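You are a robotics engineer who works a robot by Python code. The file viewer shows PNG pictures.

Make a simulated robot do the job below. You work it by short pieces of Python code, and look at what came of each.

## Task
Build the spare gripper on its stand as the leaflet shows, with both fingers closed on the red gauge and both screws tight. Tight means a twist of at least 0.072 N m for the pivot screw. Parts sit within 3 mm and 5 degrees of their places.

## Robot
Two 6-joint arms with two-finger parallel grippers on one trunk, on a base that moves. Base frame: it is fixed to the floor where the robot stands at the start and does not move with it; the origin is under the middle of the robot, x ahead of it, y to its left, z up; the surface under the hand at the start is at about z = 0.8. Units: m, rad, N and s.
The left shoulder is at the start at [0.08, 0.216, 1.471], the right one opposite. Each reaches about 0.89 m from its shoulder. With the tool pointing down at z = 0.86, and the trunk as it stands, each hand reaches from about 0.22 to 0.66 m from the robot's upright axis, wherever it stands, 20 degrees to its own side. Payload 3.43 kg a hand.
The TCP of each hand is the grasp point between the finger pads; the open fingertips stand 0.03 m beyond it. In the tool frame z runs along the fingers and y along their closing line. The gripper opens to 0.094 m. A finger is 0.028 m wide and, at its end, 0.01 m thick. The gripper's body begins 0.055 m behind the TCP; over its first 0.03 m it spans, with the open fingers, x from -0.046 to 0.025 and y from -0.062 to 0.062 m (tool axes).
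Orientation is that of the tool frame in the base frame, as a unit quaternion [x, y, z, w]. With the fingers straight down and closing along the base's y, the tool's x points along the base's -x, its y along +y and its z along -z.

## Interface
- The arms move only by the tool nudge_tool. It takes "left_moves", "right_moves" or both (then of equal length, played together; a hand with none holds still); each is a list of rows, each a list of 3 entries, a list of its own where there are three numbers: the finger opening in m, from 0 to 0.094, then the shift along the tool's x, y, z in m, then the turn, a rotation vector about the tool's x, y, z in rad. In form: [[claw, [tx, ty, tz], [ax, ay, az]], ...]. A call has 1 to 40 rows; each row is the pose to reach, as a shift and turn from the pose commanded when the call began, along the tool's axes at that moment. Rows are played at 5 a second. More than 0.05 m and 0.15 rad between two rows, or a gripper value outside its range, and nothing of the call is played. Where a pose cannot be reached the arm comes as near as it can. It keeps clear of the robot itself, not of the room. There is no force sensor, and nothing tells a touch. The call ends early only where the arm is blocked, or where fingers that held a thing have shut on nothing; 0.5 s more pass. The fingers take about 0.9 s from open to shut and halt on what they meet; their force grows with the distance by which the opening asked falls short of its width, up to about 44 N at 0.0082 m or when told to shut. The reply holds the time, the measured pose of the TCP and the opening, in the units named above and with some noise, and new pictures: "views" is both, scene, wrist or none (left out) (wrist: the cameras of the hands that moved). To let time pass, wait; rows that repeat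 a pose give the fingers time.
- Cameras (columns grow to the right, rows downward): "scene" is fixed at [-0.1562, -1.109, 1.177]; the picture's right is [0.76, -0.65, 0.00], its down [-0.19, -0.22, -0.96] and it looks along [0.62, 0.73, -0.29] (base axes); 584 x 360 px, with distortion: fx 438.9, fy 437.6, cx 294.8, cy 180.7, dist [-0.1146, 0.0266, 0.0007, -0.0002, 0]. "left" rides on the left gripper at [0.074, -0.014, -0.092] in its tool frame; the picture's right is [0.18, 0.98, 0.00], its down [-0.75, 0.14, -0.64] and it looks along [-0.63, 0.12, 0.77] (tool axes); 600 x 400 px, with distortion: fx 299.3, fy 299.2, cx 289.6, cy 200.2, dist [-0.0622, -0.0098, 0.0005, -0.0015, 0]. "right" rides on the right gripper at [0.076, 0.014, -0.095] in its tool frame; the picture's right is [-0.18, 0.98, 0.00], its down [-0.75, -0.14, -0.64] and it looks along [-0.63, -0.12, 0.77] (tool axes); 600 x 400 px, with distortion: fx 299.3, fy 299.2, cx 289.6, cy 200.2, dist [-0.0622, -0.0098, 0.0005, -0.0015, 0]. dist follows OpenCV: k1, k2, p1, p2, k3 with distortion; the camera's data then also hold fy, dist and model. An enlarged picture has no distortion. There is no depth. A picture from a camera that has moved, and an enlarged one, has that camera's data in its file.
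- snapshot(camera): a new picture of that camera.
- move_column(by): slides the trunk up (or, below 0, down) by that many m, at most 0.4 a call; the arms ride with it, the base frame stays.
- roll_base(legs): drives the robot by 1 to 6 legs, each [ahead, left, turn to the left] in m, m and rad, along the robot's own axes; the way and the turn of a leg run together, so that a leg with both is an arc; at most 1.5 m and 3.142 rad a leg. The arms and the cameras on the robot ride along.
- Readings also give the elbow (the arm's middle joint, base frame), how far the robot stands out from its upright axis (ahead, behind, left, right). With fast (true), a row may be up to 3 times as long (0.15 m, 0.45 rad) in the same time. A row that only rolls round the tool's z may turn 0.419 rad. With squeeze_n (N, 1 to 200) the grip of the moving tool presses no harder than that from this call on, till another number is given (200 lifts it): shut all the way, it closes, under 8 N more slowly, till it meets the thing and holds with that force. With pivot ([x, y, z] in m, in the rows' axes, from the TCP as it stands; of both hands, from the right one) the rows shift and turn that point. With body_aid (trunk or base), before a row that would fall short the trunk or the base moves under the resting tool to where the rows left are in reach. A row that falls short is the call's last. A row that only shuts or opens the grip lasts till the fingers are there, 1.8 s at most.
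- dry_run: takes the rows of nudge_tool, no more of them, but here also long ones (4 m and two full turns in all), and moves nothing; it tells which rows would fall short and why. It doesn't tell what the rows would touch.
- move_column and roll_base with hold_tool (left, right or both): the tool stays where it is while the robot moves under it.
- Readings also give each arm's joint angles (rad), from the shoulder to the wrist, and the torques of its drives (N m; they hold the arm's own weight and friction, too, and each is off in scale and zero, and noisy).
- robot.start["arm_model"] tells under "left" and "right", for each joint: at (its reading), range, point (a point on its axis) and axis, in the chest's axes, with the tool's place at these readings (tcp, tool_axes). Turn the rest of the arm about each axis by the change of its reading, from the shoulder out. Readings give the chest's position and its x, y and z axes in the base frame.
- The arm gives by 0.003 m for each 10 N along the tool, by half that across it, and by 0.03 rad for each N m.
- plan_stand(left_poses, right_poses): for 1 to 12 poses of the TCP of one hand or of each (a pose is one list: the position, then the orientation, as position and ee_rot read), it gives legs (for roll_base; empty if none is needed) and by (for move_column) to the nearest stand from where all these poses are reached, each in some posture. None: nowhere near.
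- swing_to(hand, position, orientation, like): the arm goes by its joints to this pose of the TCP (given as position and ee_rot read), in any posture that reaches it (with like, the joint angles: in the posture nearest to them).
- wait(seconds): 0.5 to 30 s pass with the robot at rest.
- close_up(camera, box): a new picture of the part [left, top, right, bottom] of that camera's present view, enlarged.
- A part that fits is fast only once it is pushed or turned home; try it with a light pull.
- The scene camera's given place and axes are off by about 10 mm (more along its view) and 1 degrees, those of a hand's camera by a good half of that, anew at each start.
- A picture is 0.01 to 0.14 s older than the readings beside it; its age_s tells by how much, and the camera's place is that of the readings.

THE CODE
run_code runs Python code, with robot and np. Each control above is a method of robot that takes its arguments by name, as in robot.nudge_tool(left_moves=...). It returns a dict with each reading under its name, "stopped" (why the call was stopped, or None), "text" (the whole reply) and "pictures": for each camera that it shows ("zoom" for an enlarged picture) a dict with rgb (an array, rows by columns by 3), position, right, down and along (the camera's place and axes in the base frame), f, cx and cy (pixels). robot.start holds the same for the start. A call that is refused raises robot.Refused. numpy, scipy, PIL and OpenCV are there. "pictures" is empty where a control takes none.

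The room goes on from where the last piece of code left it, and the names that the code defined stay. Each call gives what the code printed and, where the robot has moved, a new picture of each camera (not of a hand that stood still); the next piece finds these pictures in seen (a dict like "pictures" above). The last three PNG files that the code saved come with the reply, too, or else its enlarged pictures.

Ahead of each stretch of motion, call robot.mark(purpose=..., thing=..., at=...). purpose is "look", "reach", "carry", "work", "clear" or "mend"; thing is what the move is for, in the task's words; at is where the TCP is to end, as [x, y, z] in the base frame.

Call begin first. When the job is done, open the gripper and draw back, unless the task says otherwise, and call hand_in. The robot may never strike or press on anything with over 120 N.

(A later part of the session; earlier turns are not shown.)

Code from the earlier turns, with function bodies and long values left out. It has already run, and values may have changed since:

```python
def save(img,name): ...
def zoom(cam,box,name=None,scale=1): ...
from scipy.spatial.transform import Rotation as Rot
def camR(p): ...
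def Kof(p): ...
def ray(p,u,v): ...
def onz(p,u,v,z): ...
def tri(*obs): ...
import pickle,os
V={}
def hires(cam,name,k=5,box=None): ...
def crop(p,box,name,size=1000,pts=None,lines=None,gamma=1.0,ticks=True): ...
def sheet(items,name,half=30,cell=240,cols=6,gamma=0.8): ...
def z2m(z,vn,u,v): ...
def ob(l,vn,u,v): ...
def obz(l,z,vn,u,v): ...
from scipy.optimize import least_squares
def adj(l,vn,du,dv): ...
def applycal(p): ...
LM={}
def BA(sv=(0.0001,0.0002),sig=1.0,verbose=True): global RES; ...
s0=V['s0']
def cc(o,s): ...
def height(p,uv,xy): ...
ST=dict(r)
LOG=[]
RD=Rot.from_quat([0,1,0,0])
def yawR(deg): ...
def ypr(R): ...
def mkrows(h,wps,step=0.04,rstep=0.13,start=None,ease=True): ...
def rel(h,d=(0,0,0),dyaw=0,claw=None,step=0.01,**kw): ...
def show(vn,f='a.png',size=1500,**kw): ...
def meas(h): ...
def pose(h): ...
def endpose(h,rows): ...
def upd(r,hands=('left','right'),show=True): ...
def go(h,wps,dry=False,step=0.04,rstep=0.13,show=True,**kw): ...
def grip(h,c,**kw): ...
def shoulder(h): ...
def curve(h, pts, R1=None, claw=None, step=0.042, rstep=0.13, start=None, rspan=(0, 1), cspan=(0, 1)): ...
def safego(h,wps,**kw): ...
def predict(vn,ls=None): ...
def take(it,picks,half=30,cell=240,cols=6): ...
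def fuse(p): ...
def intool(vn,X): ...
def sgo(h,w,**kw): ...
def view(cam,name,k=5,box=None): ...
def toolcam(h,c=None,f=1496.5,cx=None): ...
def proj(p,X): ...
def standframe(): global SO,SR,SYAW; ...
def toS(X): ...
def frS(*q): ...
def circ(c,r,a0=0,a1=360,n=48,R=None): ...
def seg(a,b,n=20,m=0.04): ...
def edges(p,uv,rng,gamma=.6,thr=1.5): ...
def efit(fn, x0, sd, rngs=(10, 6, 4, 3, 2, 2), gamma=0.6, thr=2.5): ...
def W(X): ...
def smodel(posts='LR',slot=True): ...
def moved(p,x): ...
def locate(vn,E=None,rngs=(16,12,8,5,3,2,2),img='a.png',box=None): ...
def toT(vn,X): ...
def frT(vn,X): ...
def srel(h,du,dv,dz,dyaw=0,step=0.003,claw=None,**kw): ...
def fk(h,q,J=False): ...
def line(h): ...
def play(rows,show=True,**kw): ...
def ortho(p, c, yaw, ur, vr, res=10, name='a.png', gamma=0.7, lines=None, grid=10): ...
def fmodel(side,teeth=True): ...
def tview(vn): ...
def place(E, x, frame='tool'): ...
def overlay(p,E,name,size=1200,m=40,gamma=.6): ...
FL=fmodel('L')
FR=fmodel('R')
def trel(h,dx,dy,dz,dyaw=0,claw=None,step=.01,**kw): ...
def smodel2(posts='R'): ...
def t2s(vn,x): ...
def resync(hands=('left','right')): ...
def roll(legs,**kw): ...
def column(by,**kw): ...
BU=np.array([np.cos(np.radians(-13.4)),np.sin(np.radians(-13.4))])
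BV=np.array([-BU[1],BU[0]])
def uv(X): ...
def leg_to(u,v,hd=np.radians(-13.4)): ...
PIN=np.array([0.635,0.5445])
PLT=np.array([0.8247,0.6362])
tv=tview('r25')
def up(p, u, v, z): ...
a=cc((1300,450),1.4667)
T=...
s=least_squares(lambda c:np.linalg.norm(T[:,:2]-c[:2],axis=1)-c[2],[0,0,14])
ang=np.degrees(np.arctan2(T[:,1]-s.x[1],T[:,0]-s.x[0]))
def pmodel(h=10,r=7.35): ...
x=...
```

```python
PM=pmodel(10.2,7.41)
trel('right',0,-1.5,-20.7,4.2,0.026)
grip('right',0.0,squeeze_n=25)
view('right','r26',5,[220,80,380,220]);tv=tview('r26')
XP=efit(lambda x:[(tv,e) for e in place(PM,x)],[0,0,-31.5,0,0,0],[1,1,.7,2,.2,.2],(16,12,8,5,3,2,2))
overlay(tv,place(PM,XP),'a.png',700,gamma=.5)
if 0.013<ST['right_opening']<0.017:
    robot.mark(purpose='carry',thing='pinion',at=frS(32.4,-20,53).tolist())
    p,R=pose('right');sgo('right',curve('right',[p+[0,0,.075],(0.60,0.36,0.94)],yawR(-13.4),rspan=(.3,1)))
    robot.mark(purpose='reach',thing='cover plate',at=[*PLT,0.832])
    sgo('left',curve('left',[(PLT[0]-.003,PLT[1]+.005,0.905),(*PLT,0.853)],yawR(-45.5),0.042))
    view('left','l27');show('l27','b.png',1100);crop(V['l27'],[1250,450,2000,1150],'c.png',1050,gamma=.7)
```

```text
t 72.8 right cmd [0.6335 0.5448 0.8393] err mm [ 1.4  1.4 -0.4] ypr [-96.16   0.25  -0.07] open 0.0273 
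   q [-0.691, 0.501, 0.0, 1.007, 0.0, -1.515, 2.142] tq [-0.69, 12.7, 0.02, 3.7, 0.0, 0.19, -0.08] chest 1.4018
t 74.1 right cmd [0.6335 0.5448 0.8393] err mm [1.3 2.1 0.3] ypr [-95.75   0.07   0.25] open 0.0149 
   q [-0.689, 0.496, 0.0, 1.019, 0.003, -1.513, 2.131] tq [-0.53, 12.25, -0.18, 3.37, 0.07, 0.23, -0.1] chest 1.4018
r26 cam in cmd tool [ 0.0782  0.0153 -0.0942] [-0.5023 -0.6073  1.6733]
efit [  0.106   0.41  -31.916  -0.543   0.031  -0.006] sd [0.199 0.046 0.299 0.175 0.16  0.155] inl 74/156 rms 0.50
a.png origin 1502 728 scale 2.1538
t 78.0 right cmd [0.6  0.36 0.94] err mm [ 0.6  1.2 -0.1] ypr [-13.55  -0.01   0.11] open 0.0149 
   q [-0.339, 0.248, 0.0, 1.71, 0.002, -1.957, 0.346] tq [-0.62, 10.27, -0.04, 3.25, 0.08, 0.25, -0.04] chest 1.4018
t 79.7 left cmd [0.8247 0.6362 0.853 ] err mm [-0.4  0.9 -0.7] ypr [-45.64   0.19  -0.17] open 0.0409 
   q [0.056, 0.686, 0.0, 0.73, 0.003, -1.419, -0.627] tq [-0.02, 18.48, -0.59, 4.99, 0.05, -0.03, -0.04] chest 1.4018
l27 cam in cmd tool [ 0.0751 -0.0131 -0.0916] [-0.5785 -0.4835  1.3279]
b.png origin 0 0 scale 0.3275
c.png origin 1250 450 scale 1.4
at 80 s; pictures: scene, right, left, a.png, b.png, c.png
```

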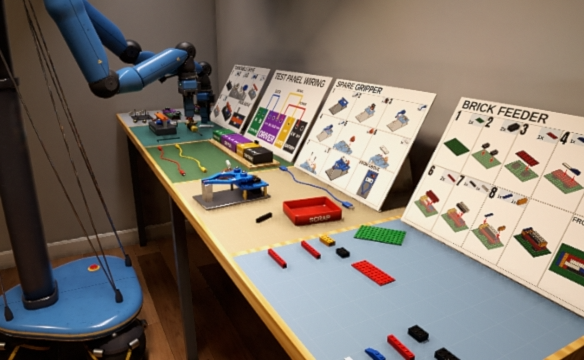

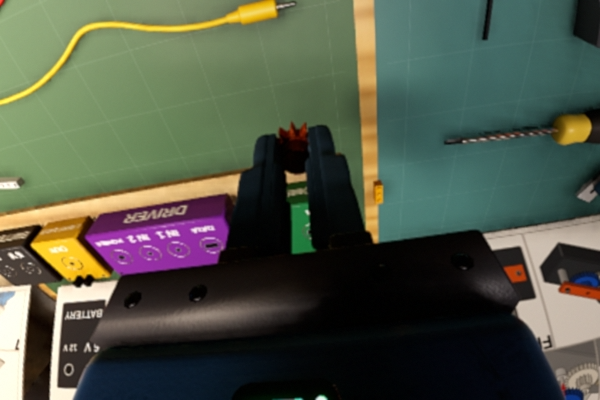

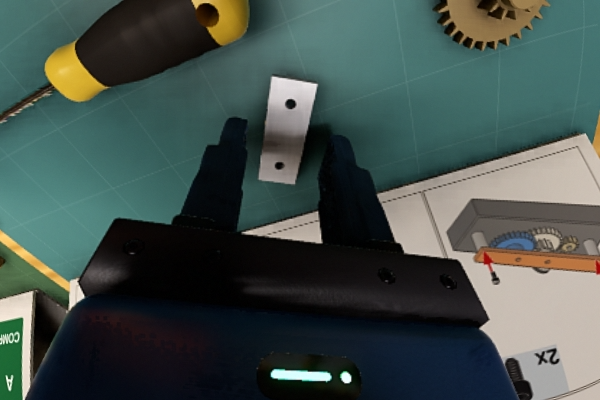

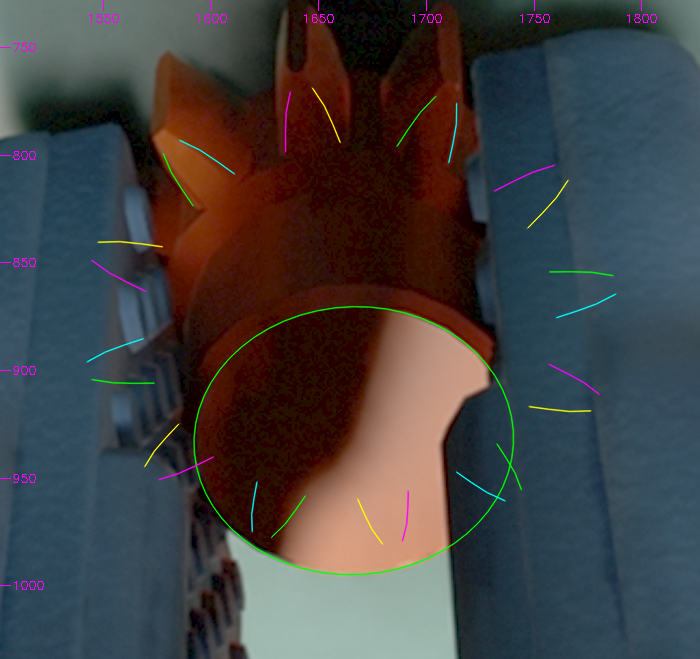

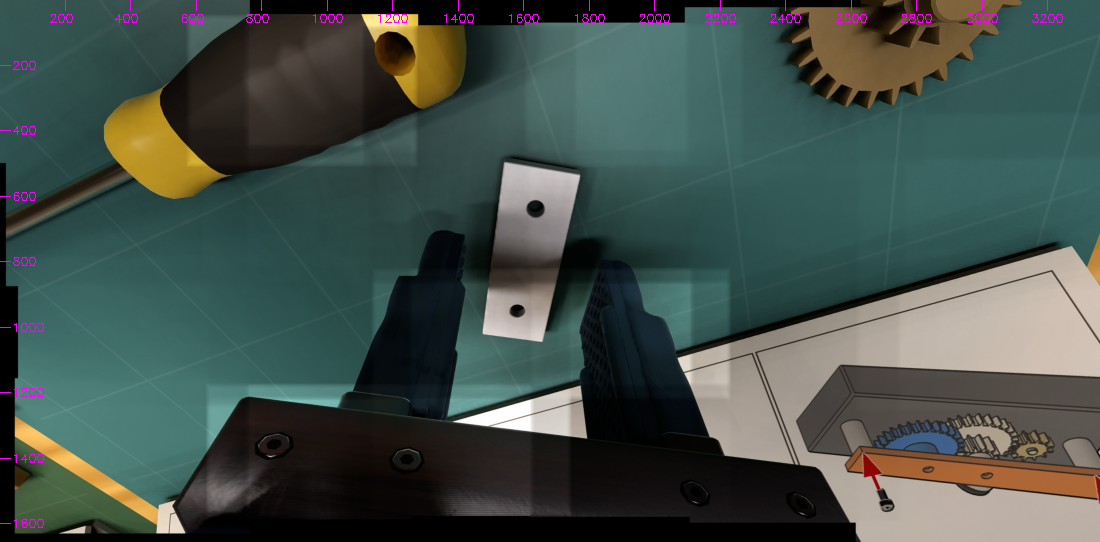

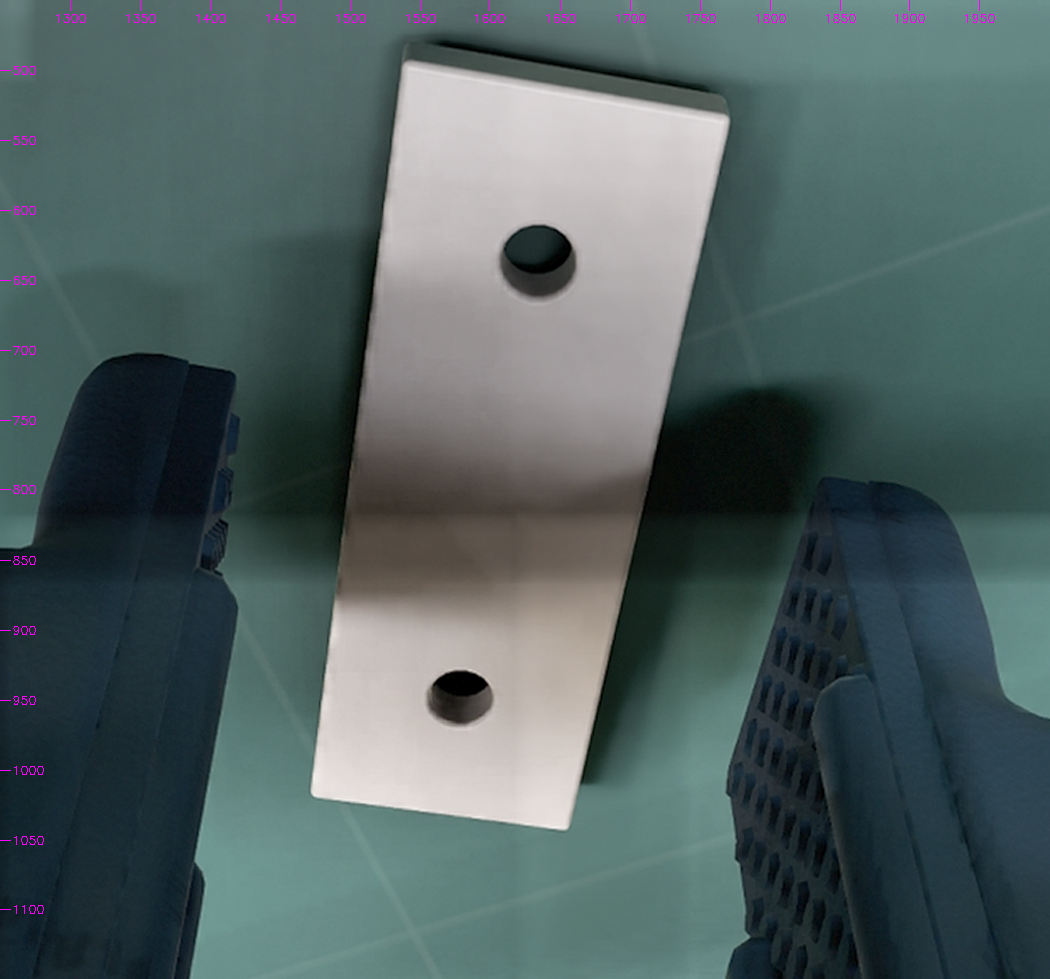

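```python
tv=tview('l27');a=cc((1250,450),1.4)
P=np.array([up(tv,*a(*q),-44.8) for q in[(538,262),(460,698),(402,61),(730,116),(312,796),(568,829)]]);print(P.round(2))
def bmodel(L,Wd,r):
    C=[(-L,-Wd,0),(L,-Wd,0),(L,Wd,0),(-L,Wd,0)]
    return [seg(C[i],C[(i+1)%4],40 if i%2==0 else 24) for i in range(4)]+[circ((s,0,0),r,n=30) for s in(-20,20)]
c=P[:2].mean(0);L=(P[4:,0].mean()-P[2:4,0].mean())/2;Wd=(P[[3,5],1].mean()-P[[2,4],1].mean())/2
x=efit(lambda x:[(tv,e) for e in place(bmodel(*x[6:]),x)],[*c,np.degrees(np.arctan2(*(P[1]-P[0])[1::-1])),0,0,L,Wd,2.8],[1,1,1,1,.2,.2,.5,.5,.3],(5,3,2,2))
overlay(tv,place(bmodel(*x[6:]),x),'a.png',700)
```

```text
[[-19.68  -0.7  -44.8 ]
 [ 19.98   0.24 -44.8 ]
 [-32.2  -12.96 -44.8 ]
 [-32.86  10.75 -44.8 ]
 [ 32.89 -11.09 -44.8 ]
 [ 32.29  12.41 -44.8 ]]
efit [  0.629  -0.144 -45.894   1.468   0.129   0.074  32.964  11.993   2.794] sd [0.155 0.033 0.316 0.042 0.167 0.173 0.046 0.029 0.021] inl 184/188 rms 0.32
a.png origin 1433 453 scale 1.1129
at 80 s; pictures: a.png
```

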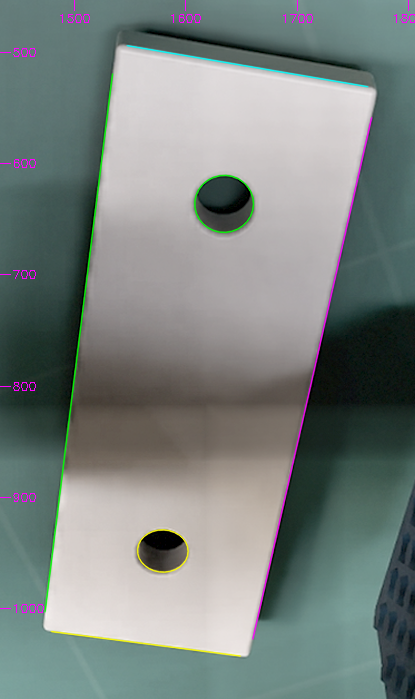

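```python
BM=bmodel(32.96,11.99,2.79)
trel('left',.7,-.1,-21.8,1.4,0.036)
grip('left',0.0,squeeze_n=20)
view('left','l28',5,[220,50,380,240]);tv=tview('l28')
XB=efit(lambda x:[(tv,e) for e in place(BM,x)],[0,0,-24,0,0,0],[1,1,1,1,.5,.5],(20,16,12,8,5,3,2,2))
overlay(tv,place(BM,XB),'a.png',700,gamma=.5)
if 0.021<ST['left_opening']<0.025:
    robot.mark(purpose='carry',thing='cover plate',at=frS(0,0,64).tolist())
    p,R=pose('left');sgo('left',curve('left',[p+[-.005,0,.08],(*(0.55*BU+0.77*BV),0.94)],yawR(-80),rspan=(.3,1)))
    robot.mark(purpose='carry',thing='pinion',at=frS(32.4,-20,53).tolist())
    roll(leg_to(.012,.02))
    view('right','r29');show('r29','b.png',1200)
```

```text
t 81.2 left cmd [0.8251 0.6356 0.8312] err mm [ 2.6  1.8 -0.9] ypr [-43.9    0.06   0.15] open 0.035 
   q [0.054, 0.75, 0.0, 0.532, -0.003, -1.285, -0.592] tq [-0.51, 18.14, -0.46, 4.43, 0.01, 0.1, -0.13] chest 1.4018
t 82.4 left cmd [0.8251 0.6356 0.8312] err mm [ 2.9  2.  -0.9] ypr [-44.05  -0.04   0.11] open 0.0232 
   q [0.056, 0.752, 0.0, 0.527, -0.002, -1.283, -0.595] tq [0.2, 19.69, -0.46, 4.03, -0.01, 0.08, -0.04] chest 1.4018
l28 cam in cmd tool [ 0.073  -0.0127 -0.09  ] [-0.5789 -0.4775  1.3243]
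efit [ -0.799  -0.044 -22.91    0.232  -0.135  -0.061] sd [0.08  0.024 0.151 0.043 0.112 0.262] inl 146/188 rms 0.37
a.png origin 1416 522 scale 1.0432
t 84.5 left cmd [0.7135 0.6216 0.94  ] err mm [-0.2  0.2  0.4] ypr [-80.02   0.01   0.16] open 0.0232 
   q [-0.017, 0.323, 0.0, 1.604, -0.003, -1.929, -1.152] tq [0.18, 13.8, -0.36, 4.54, 0.06, -0.05, -0.06] chest 1.4018
t 88.0 left cmd [0.5875 0.084  0.9383] err mm [-0.7  0.7  0.5] ypr [-80.67   0.01   0.16] open 0.0232 
   q [-0.017, 0.321, 0.0, 1.606, -0.003, -1.929, -1.15] tq [-0.4, 13.36, -0.37, 5.13, 0.08, 0.01, -0.02] chest 1.4
t 88.0 right cmd [ 0.4718 -0.1758  0.9387] err mm [-0.  -0.1  0.9] ypr [-14.25   0.    -0.  ] open 0.0149 
   q [-0.339, 0.25, 0.0, 1.707, 0.002, -1.957, 0.347] tq [-1.23, 10.25, -0.02, 3.27, -0.09, 0.06, -0.01] chest 1.4
[0.0115, 0.0083, -0.237] [0.594, 0.359, 0.326, 0.336] {}
r29 cam in cmd tool [ 0.0763  0.0139 -0.0941] [-0.5066 -0.6096  1.6771]
b.png origin 0 0 scale 0.3572
at 88 s; pictures: scene, right, left, a.png, b.png
```

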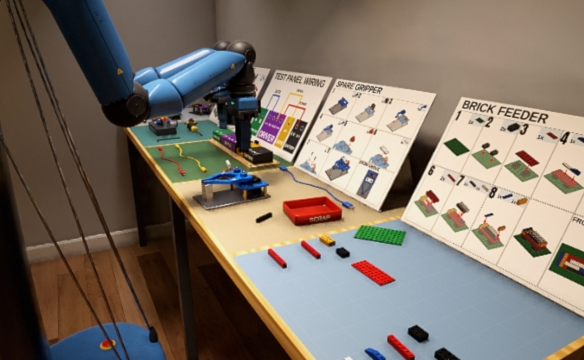

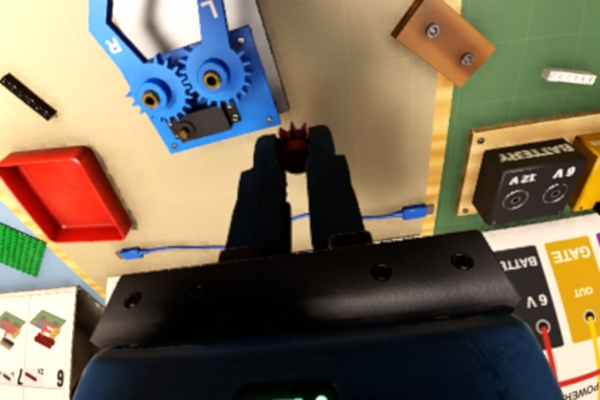

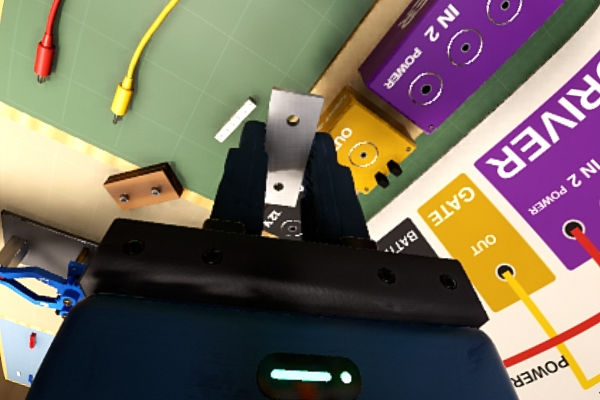

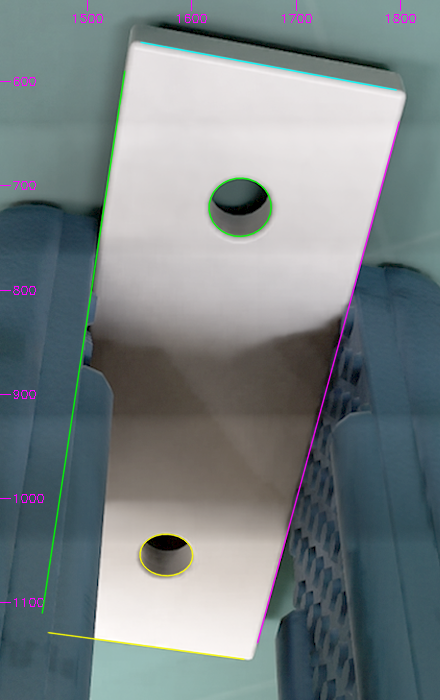

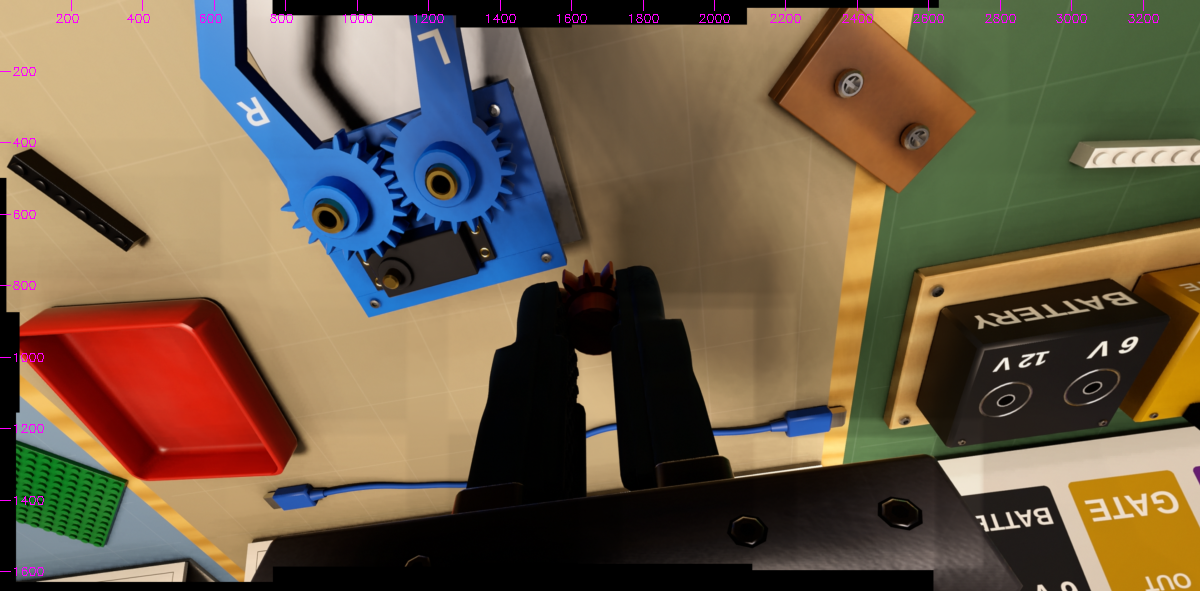

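```python
def fingers(vn):
    return [efit(lambda x:[(V[vn],e) for e in place(M,x,'stand')],[0,v,21,180,0,0],[.3,.3,.3,1,.3,.3],(12,8,5,3,2,2)) for M,v in((FL,20),(FR,-20))]
locate('r29',smodel2('LR'),(30,22,16,12,8,5,3,2,2),img=None);fingers('r29')
SH=efit(lambda x:[(V[v],W(circ(x[:3],x[3]))) for v in('r29','r22','r20','l16','l12')],[32.4,-19.9,18.8,2.15],[.5,.5,.5,.2],(4,3,2,2))
efit(lambda x:[(V[v],W(circ([*x[:2],SH[2]],SH[3]))) for v in('r29',)],SH[:2],[.5,.5],(4,3,2,2))
sgo('right',curve('right',[frS(SH[0]+2,SH[1],88),frS(SH[0]-.1,SH[1]-.4,64)],yawR(SYAW+.6)))
view('right','r30');view('scene','s30',6,[190,130,290,220])
locate('r30',smodel2('LR'),(30,22,16,12,8,5,3,2,2),img=None);x0=t2s('r30',XP);print(x0)
x=efit(lambda x:[(V['r30'],e) for e in place(PM,x,'stand')],x0,[.5,.5,.3,2,.2,.2],(8,5,3,2,2))
overlay(V['r30'],place(PM,x,'stand')+smodel2('LR'),'a.png',1100,gamma=.5)
tips=lambda x,z:[np.array([(13.85*np.cos(a),13.85*np.sin(a),k) for k in z]) for a in np.radians(np.arange(0,360,30))]
crop(V['s30'],[1660,1120,1820,1240],'b.png',1100,lines=place(tips(x,(0,-8))+PM[:1],x,'stand'),gamma=.5)
```

```text
efit [ 0.355 -1.408 -1.884 -0.375 -0.039 -0.009] sd [0.152 0.126 0.12  0.652 0.716 0.51 ] inl 160/280 rms 0.40
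r29 tcp in stand [38.83 57.03 98.53] ypr [-4.66 -0.1  -0.04] cmd [ 38.31  58.54 100.27]
efit [  0.313  19.175  21.096 179.578  -0.1    -0.101] sd [0.064 0.077 0.248 0.044 0.159 0.161] inl 162/314 rms 0.56
efit [  0.332 -20.308  20.714 179.636  -0.576  -0.169] sd [0.049 0.117 0.208 0.066 0.119 0.128] inl 159/314 rms 0.53
efit [ 32.476 -20.273  19.285   2.193] sd [0.012 0.012 0.029 0.008] inl 236/240 rms 0.36
efit [ 32.532 -20.323] sd [0.034 0.039] inl 45/48 rms 0.34
t 89.2 right cmd [ 0.4527 -0.2529  0.9025] err mm [-0.7 -0.3  0.9] ypr [-9.18  0.02 -0.23] open 0.0149 
   q [-0.161, 0.173, 0.0, 1.695, -0.003, -1.868, 0.077] tq [-1.84, 8.73, 0.19, 3.71, -0.05, 0.22, 0.04] chest 1.3993
r30 cam in cmd tool [ 0.078   0.0145 -0.0945] [-0.5038 -0.6118  1.6769]
efit [-0.093 -0.67  -0.5   -0.649  0.22   0.374] sd [0.063 0.064 0.053 0.397 0.432 0.398] inl 228/280 rms 0.29
r30 tcp in stand [ 31.43 -21.32  63.75] ypr [ 0.52 -0.03 -0.2 ] cmd [ 32.38 -20.67  64.  ]
[ 31.5686 -21.0219  31.8317  -0.0201  -0.0293  -0.2018]
efit [ 31.603 -21.062  31.902   0.033  -0.018  -0.22 ] sd [0.142 0.037 0.216 0.154 0.151 0.164] inl 75/156 rms 0.53
a.png origin 1291 141 scale 1.1111
b.png origin 1660 1120 scale 6.875
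at 89 s; pictures: scene, right, a.png, b.png
```

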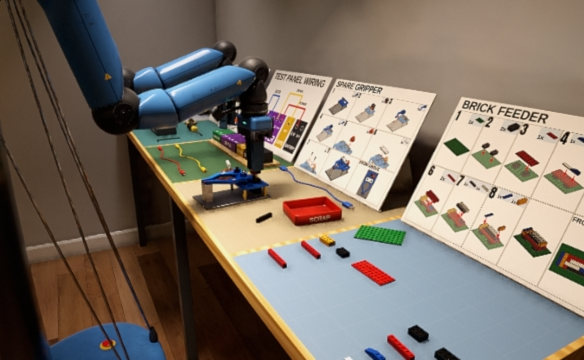

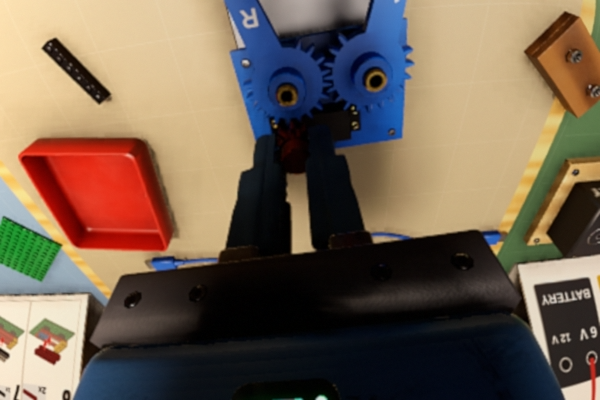

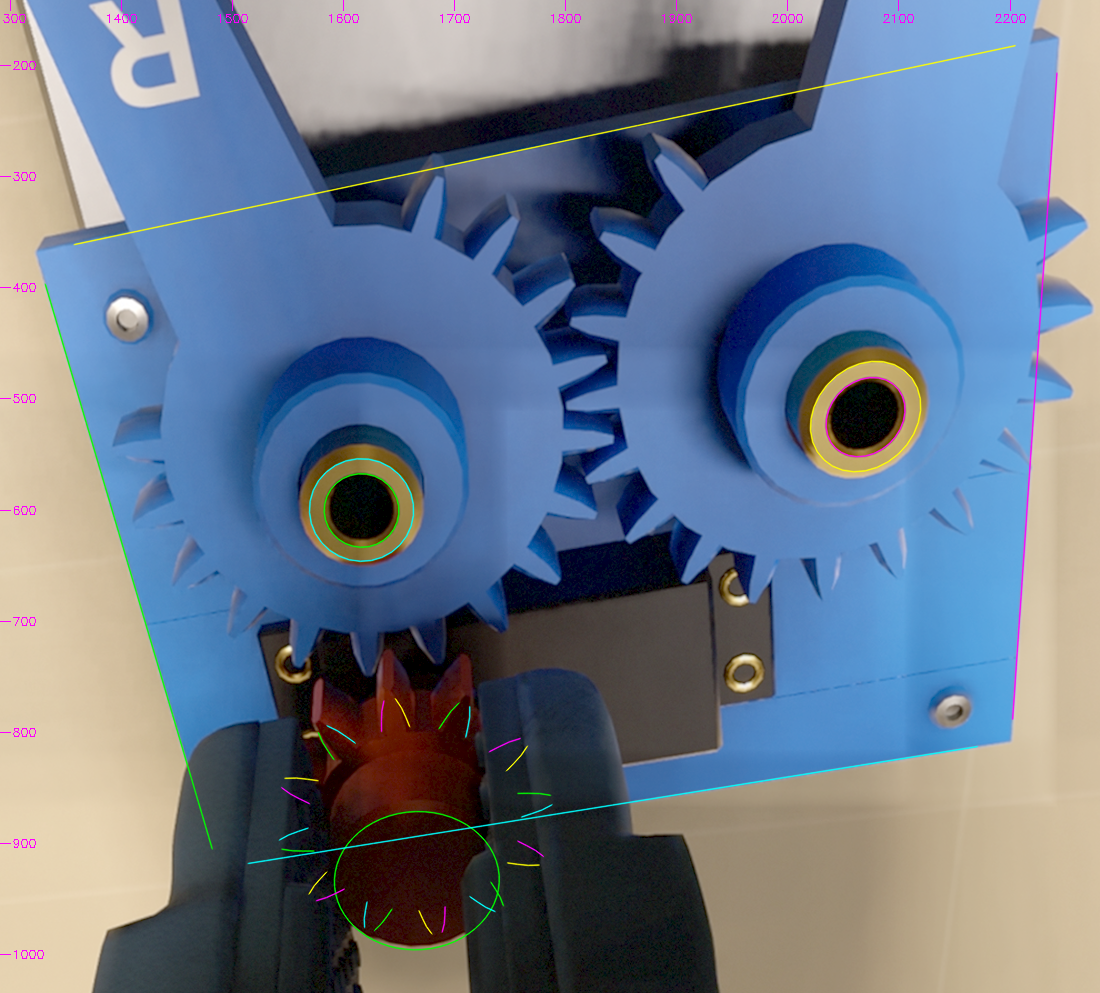

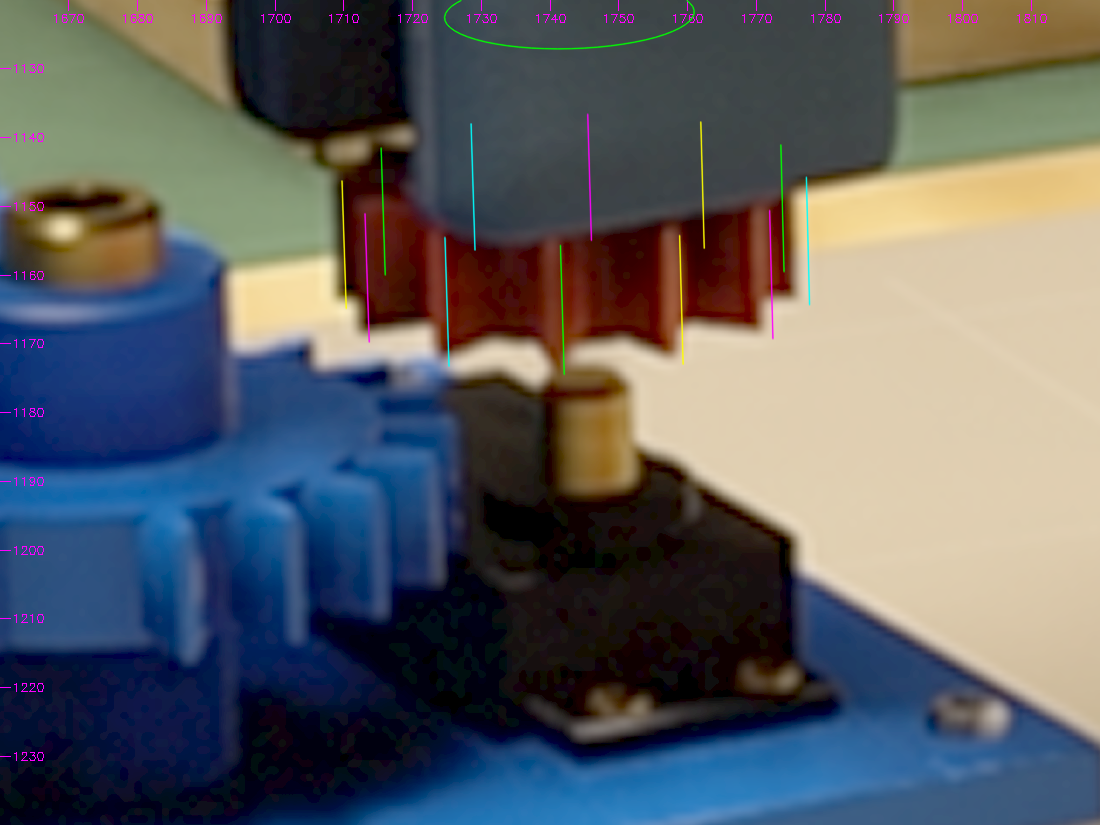

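```python
print((proj(s0,W([SH[0],SH[1],SH[2]]))-[1660,1120])*6.875)
XP[0]-=.25;XP[2]+=.45
srel('right',1.0,.6,-3.2,step=.0017)
def pinchk(n):
    r,s='r%d'%n,'s%d'%n
    view('right',r,5,[190,10,440,210]);view('scene',s,6,[190,150,287,210])
    locate(r,smodel2('LR'),(22,16,12,8,5,3,2,2),img=None);x=t2s(r,XP);print('pinion',x.round(2))
    A=crop(V[s],[1660,1130,1820,1250],None,700,lines=place(tips(x,(0,-8)),x,'stand'),gamma=.5)
    B=crop(V[r],[1450,620,1850,1020],None,525,lines=place(PM,x,'stand'),gamma=.45);save(np.hstack([A,B]),'a.png');return x
x=pinchk(31)
```

```text
[[586.353  374.3104]]
t 90.1 right cmd [ 0.4538 -0.2525  0.8993] err mm [ 0.7 -2.7  1. ] ypr [-9.18  0.01 -0.11] open 0.0149 
   q [-0.159, 0.176, 0.0, 1.681, -0.002, -1.857, 0.077] tq [-0.9, 9.25, 0.02, 3.38, 0.03, 0.14, -0.05] chest 1.4006
r31 cam in cmd tool [ 0.0765  0.0118 -0.0957] [-0.5024 -0.6114  1.6754]
efit [-0.541 -0.213 -0.552  0.893 -0.895 -1.751] sd [0.067 0.061 0.053 0.394 0.476 0.405] inl 227/280 rms 0.34
r31 tcp in stand [ 33.29 -22.32  61.02] ypr [ 0.48 -0.02 -0.17] cmd [ 33.38 -20.07  60.8 ]
pinion [ 33.16 -22.    29.55  -0.06  -0.01  -0.17]
at 90 s; pictures: scene, a.png
```

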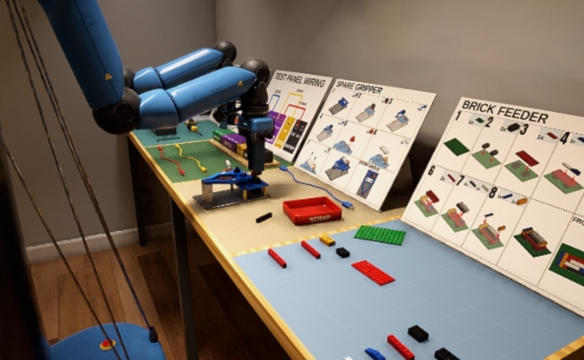

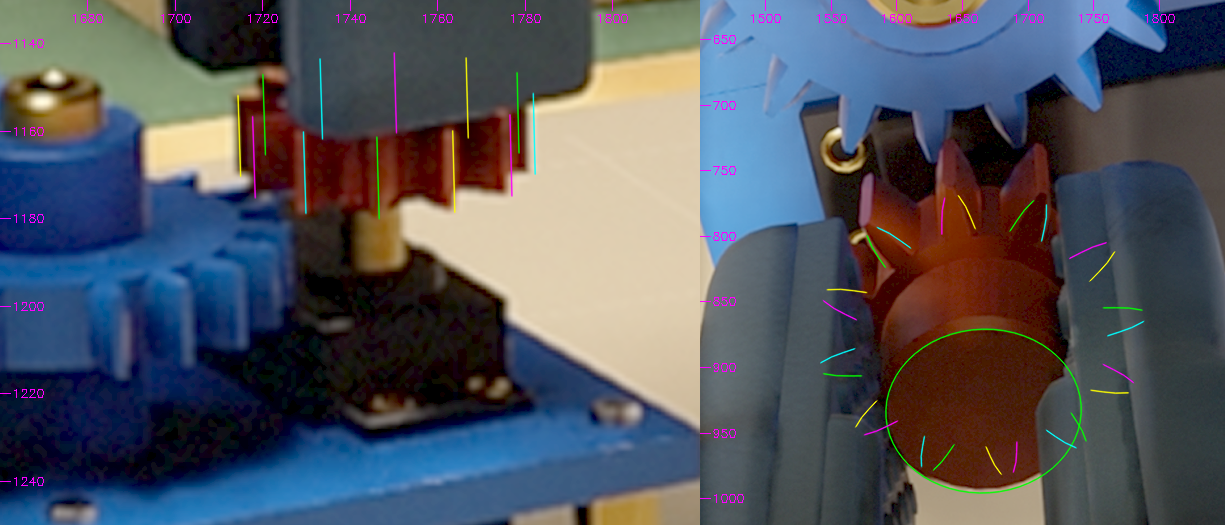

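```python
for L in LOG[-4:]:print(L['time'],L['robot x, y, heading'],L['chest position'],L['chest axes'][0],L['right_joint angles'],L['left_joint angles'])
upd(robot.wait(seconds=1.0),['right']);L=ST;print(L['robot x, y, heading'],L['chest position'],L['chest axes'][0])
x=pinchk(32)
```

```text
88.0 [0.0115, 0.0083, -0.237] [0.0156, 0.0108, 1.4] [0.9711, -0.2389, -0.0002] [-0.339, 0.25, 0.0, 1.707, 0.002, -1.957, 0.347] [-0.017, 0.321, 0.0, 1.606, -0.003, -1.929, -1.15]
88.0 [0.0115, 0.0083, -0.237] [0.0156, 0.0108, 1.4] [0.9711, -0.2389, -0.0002] [-0.339, 0.25, 0.0, 1.707, 0.002, -1.957, 0.347] [-0.017, 0.321, 0.0, 1.606, -0.003, -1.929, -1.15]
89.2 [0.0115, 0.0081, -0.237] [0.0143, 0.0098, 1.3993] [0.971, -0.2391, -0.0003] [-0.161, 0.173, 0.0, 1.695, -0.003, -1.868, 0.077] [-0.017, 0.321, 0.0, 1.606, -0.003, -1.929, -1.15]
90.1 [0.0115, 0.0081, -0.237] [0.0141, 0.0081, 1.4006] [0.971, -0.2391, -0.0002] [-0.159, 0.176, 0.0, 1.681, -0.002, -1.857, 0.077] [-0.017, 0.321, 0.0, 1.606, -0.003, -1.929, -1.15]
t 91.1 right cmd [ 0.4538 -0.2525  0.8993] err mm [ 0.7 -2.6  1.1] ypr [-9.18  0.01 -0.11] open 0.0149 
   q [-0.159, 0.176, 0.0, 1.682, -0.002, -1.857, 0.077] tq [-1.28, 8.96, 0.1, 3.48, -0.06, 0.11, -0.03] chest 1.4006
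[0.0115, 0.0081, -0.237] [0.0141, 0.0082, 1.4006] [0.971, -0.2391, -0.0002]
r32 cam in cmd tool [ 0.0765  0.0119 -0.0957] [-0.5025 -0.6116  1.6752]
efit [-0.601 -0.126 -0.569  0.814 -0.953 -1.676] sd [0.068 0.062 0.053 0.402 0.481 0.403] inl 225/280 rms 0.33
r32 tcp in stand [ 33.24 -22.16  61.07] ypr [ 0.49 -0.03 -0.18] cmd [ 33.38 -20.07  60.8 ]
pinion [ 33.13 -21.85  29.6   -0.05  -0.03  -0.18]
at 91 s; pictures: scene, a.png
```

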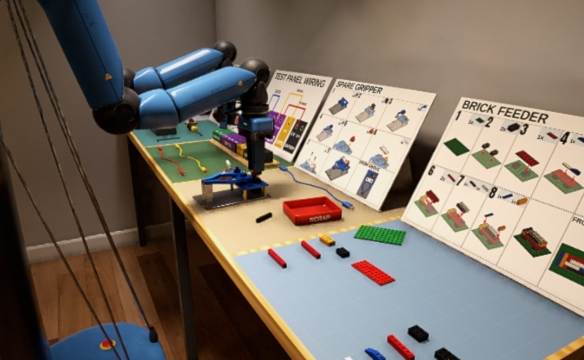

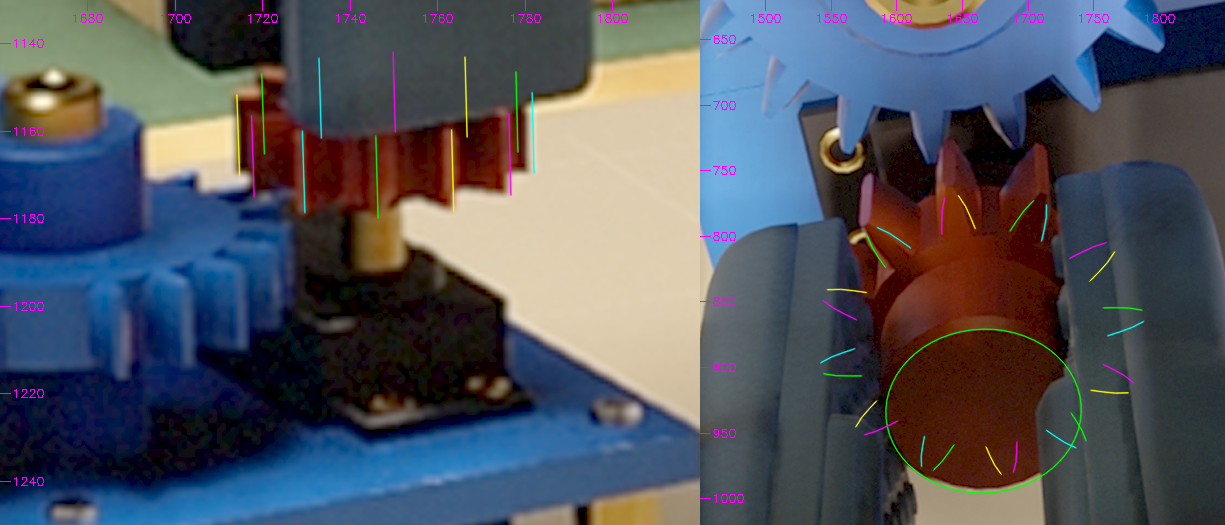

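```python
go('right',[(frS(32.8,-19.0,59.9),)])
x=pinchk(33)
```

```text
t 91.6 right cmd [ 0.4534 -0.2513  0.8984] err mm [-1.7 -0.9 -0.3] ypr [-9.18  0.02 -0.23] open 0.0149 
   q [-0.164, 0.173, 0.0, 1.681, -0.003, -1.854, 0.08] tq [-1.18, 8.95, 0.14, 3.35, -0.04, 0.18, -0.02] chest 1.4006
r33 cam in cmd tool [ 0.0769  0.0148 -0.0948] [-0.5068 -0.6124  1.6744]
efit [ 0.018 -1.033 -0.212 -0.699  1.253 -1.861] sd [0.064 0.062 0.054 0.394 0.462 0.389] inl 225/280 rms 0.34
r33 tcp in stand [ 32.17 -20.16  59.68] ypr [ 0.53 -0.11 -0.2 ] cmd [ 32.8 -19.   59.9]
pinion [ 32.1  -19.85  28.21  -0.01  -0.11  -0.18]
at 92 s; pictures: scene, a.png
```

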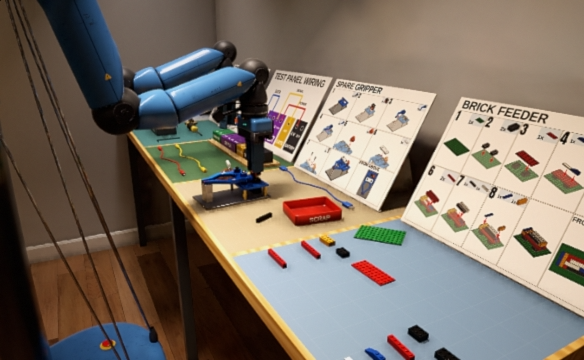

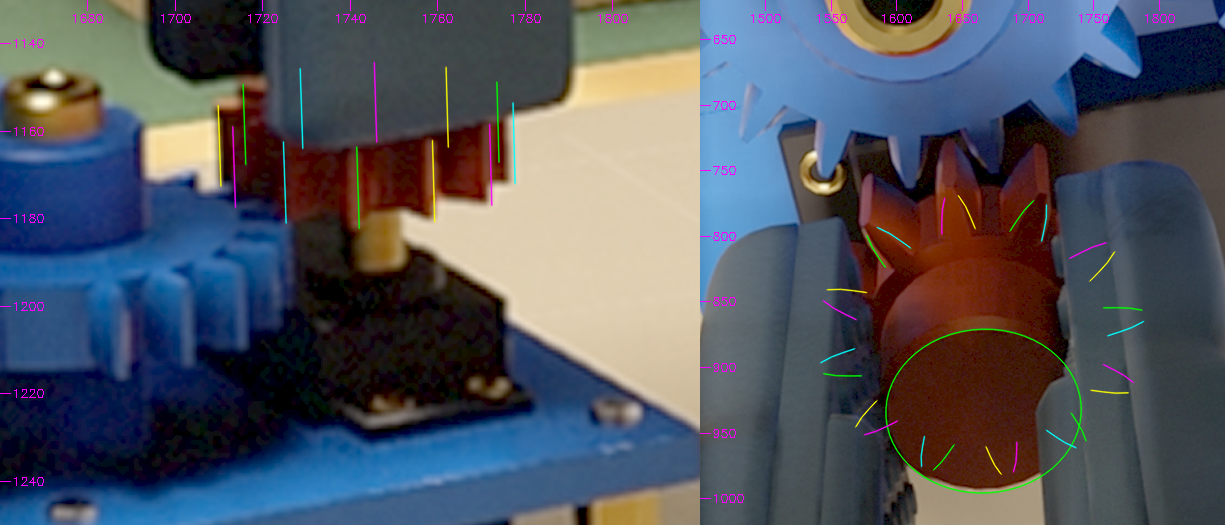

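```python
robot.mark(purpose='work',thing='pinion',at=frS(32.6,-20.5,52.5).tolist())
go('right',[(frS(33.1,-19.3,59.2),),(frS(33.1,-19.3,55.0),None,None,.0015)])
x=pinchk(34)
```

```text
t 92.8 right cmd [ 0.4537 -0.2517  0.8935] err mm [ 0.3 -0.6  2.7] ypr [-9.18 -0.11 -0.12] open 0.0149 
   q [-0.161, 0.175, 0.0, 1.67, -0.002, -1.845, 0.079] tq [-1.48, 8.43, 0.14, 2.19, -0.11, 0.44, 0.01] chest 1.401
r34 cam in cmd tool [ 0.0768  0.0131 -0.0975] [-0.5053 -0.6122  1.6761]
efit [-0.251 -1.284 -0.088  0.297 -0.098 -1.053] sd [0.06  0.06  0.051 0.388 0.439 0.382] inl 220/280 rms 0.30
r34 tcp in stand [ 32.95 -21.25  57.1 ] ypr [ 0.48 -0.12 -0.14] cmd [ 33.1 -19.3  55. ]
pinion [ 32.88 -20.9   25.64  -0.06  -0.11  -0.12]
at 93 s; pictures: scene, a.png
```

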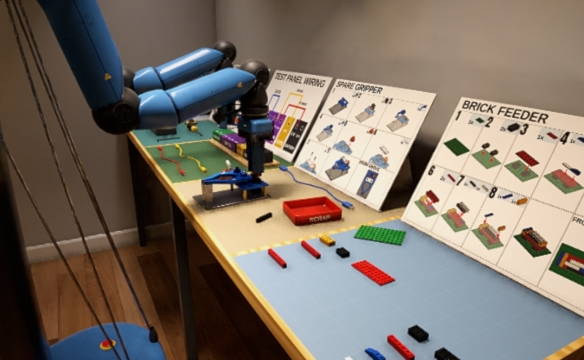

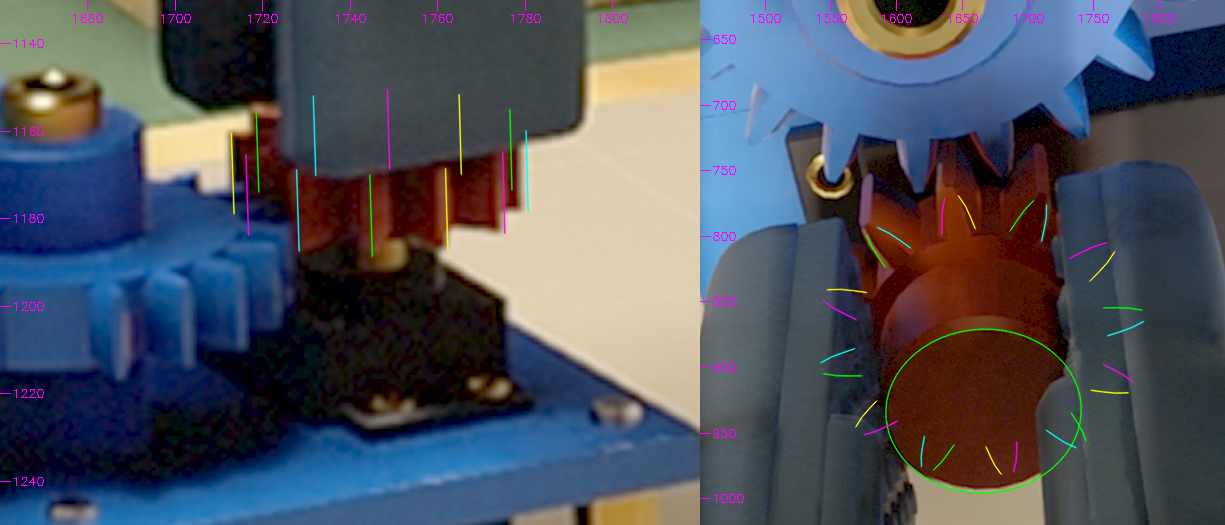

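```python
go('right',[(frS(32.8,-18.8,54.5),),(frS(32.8,-18.8,49.5),None,None,.0013)])
x=pinchk(35)
```

```text
t 94.2 right cmd [ 0.4534 -0.2511  0.888 ] err mm [-1.1 -1.1  2.2] ypr [-9.18 -0.1  -0.24] open 0.0149 
   q [-0.162, 0.169, 0.0, 1.662, -0.003, -1.831, 0.079] tq [-2.05, 7.44, 0.0, 1.66, 0.14, 0.48, 0.04] chest 1.4011
r35 cam in cmd tool [ 0.0761  0.0126 -0.0967] [-0.5037 -0.6135  1.6758]
efit [-0.729 -0.752  1.286 -0.009 -1.145 -0.784] sd [0.066 0.059 0.05  0.394 0.501 0.4  ] inl 221/280 rms 0.34
r35 tcp in stand [ 31.97 -20.73  52.53] ypr [ 0.48 -0.15 -0.25] cmd [ 32.8 -18.8  49.5]
pinion [ 31.92 -20.45  21.06  -0.06  -0.16  -0.23]
at 94 s; pictures: scene, right, a.png
```

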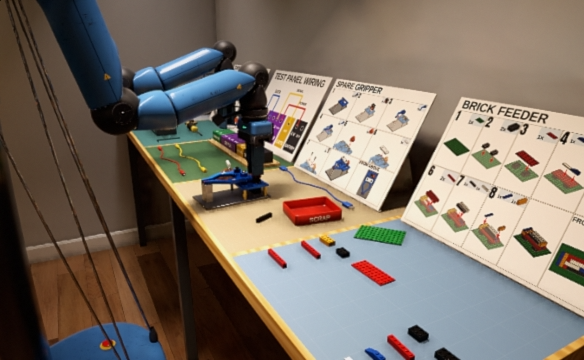

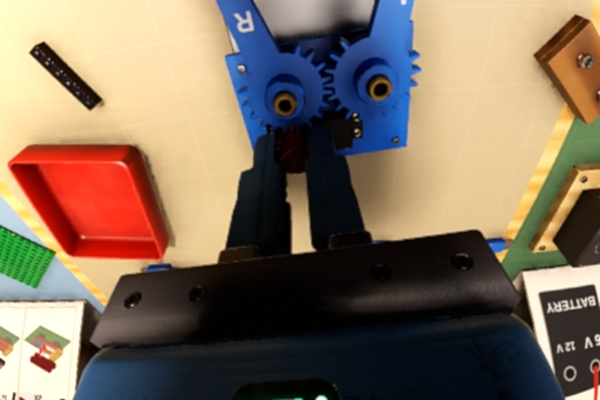

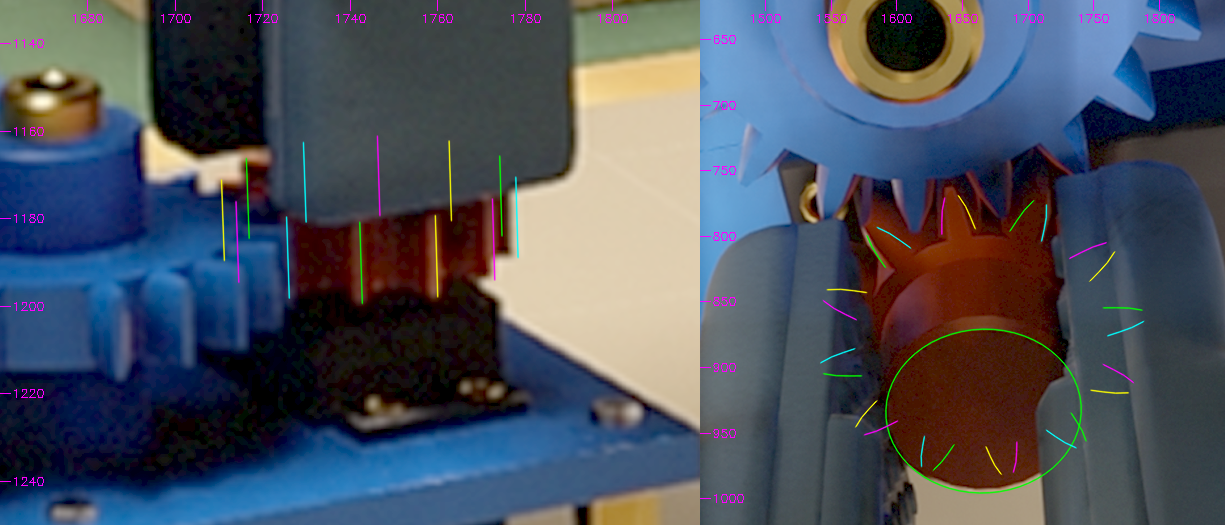

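```python
go('right',[(frS(32.9,-18.8,46.0),None,None,.0015)])
x=pinchk(36);os.replace('a.png','b.png')
go('right',[(frS(32.7,-18.9,54.7),None,None,.003)])
x=pinchk(37)
```

```text
t 95.1 right cmd [ 0.4535 -0.2511  0.8845] err mm [-1.2 -1.   5.7] ypr [-9.06 -0.1  -0.24] open 0.0149 
   q [-0.164, 0.171, 0.0, 1.658, -0.003, -1.827, 0.08] tq [-0.95, 5.86, -0.05, 0.43, 0.12, 0.8, -0.07] chest 1.4005
r36 cam in cmd tool [ 0.0764  0.0126 -0.1   ] [-0.5055 -0.6145  1.6754]
efit [-0.888 -0.532  1.841 -0.966 -1.286 -0.946] sd [0.065 0.059 0.05  0.396 0.49  0.398] inl 224/280 rms 0.35
r36 tcp in stand [ 31.92 -20.65  52.47] ypr [ 0.48 -0.26 -0.31] cmd [ 32.9 -18.8  46. ]
pinion [ 31.94 -20.38  21.01  -0.06  -0.27  -0.27]
t 96.1 right cmd [ 0.4533 -0.2512  0.8932] err mm [-0.8 -1.6 -0.8] ypr [-9.06  0.01 -0.11] open 0.0149 
   q [-0.162, 0.171, 0.0, 1.667, -0.002, -1.838, 0.08] tq [-1.02, 9.5, 0.16, 3.48, -0.02, 0.0, -0.06] chest 1.4008
r37 cam in cmd tool [ 0.0772  0.0111 -0.095 ] [-0.5034 -0.6112  1.6772]
efit [ 0.154  0.218 -0.624 -0.346 -0.48  -0.282] sd [0.062 0.059 0.051 0.394 0.465 0.389] inl 221/280 rms 0.32
r37 tcp in stand [ 32.34 -20.75  53.86] ypr [ 0.48 -0.03 -0.16] cmd [ 32.7 -18.9  54.7]
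pinion [ 32.23 -20.42  22.4   -0.07  -0.03  -0.16]
at 96 s; pictures: scene, b.png, a.png
```

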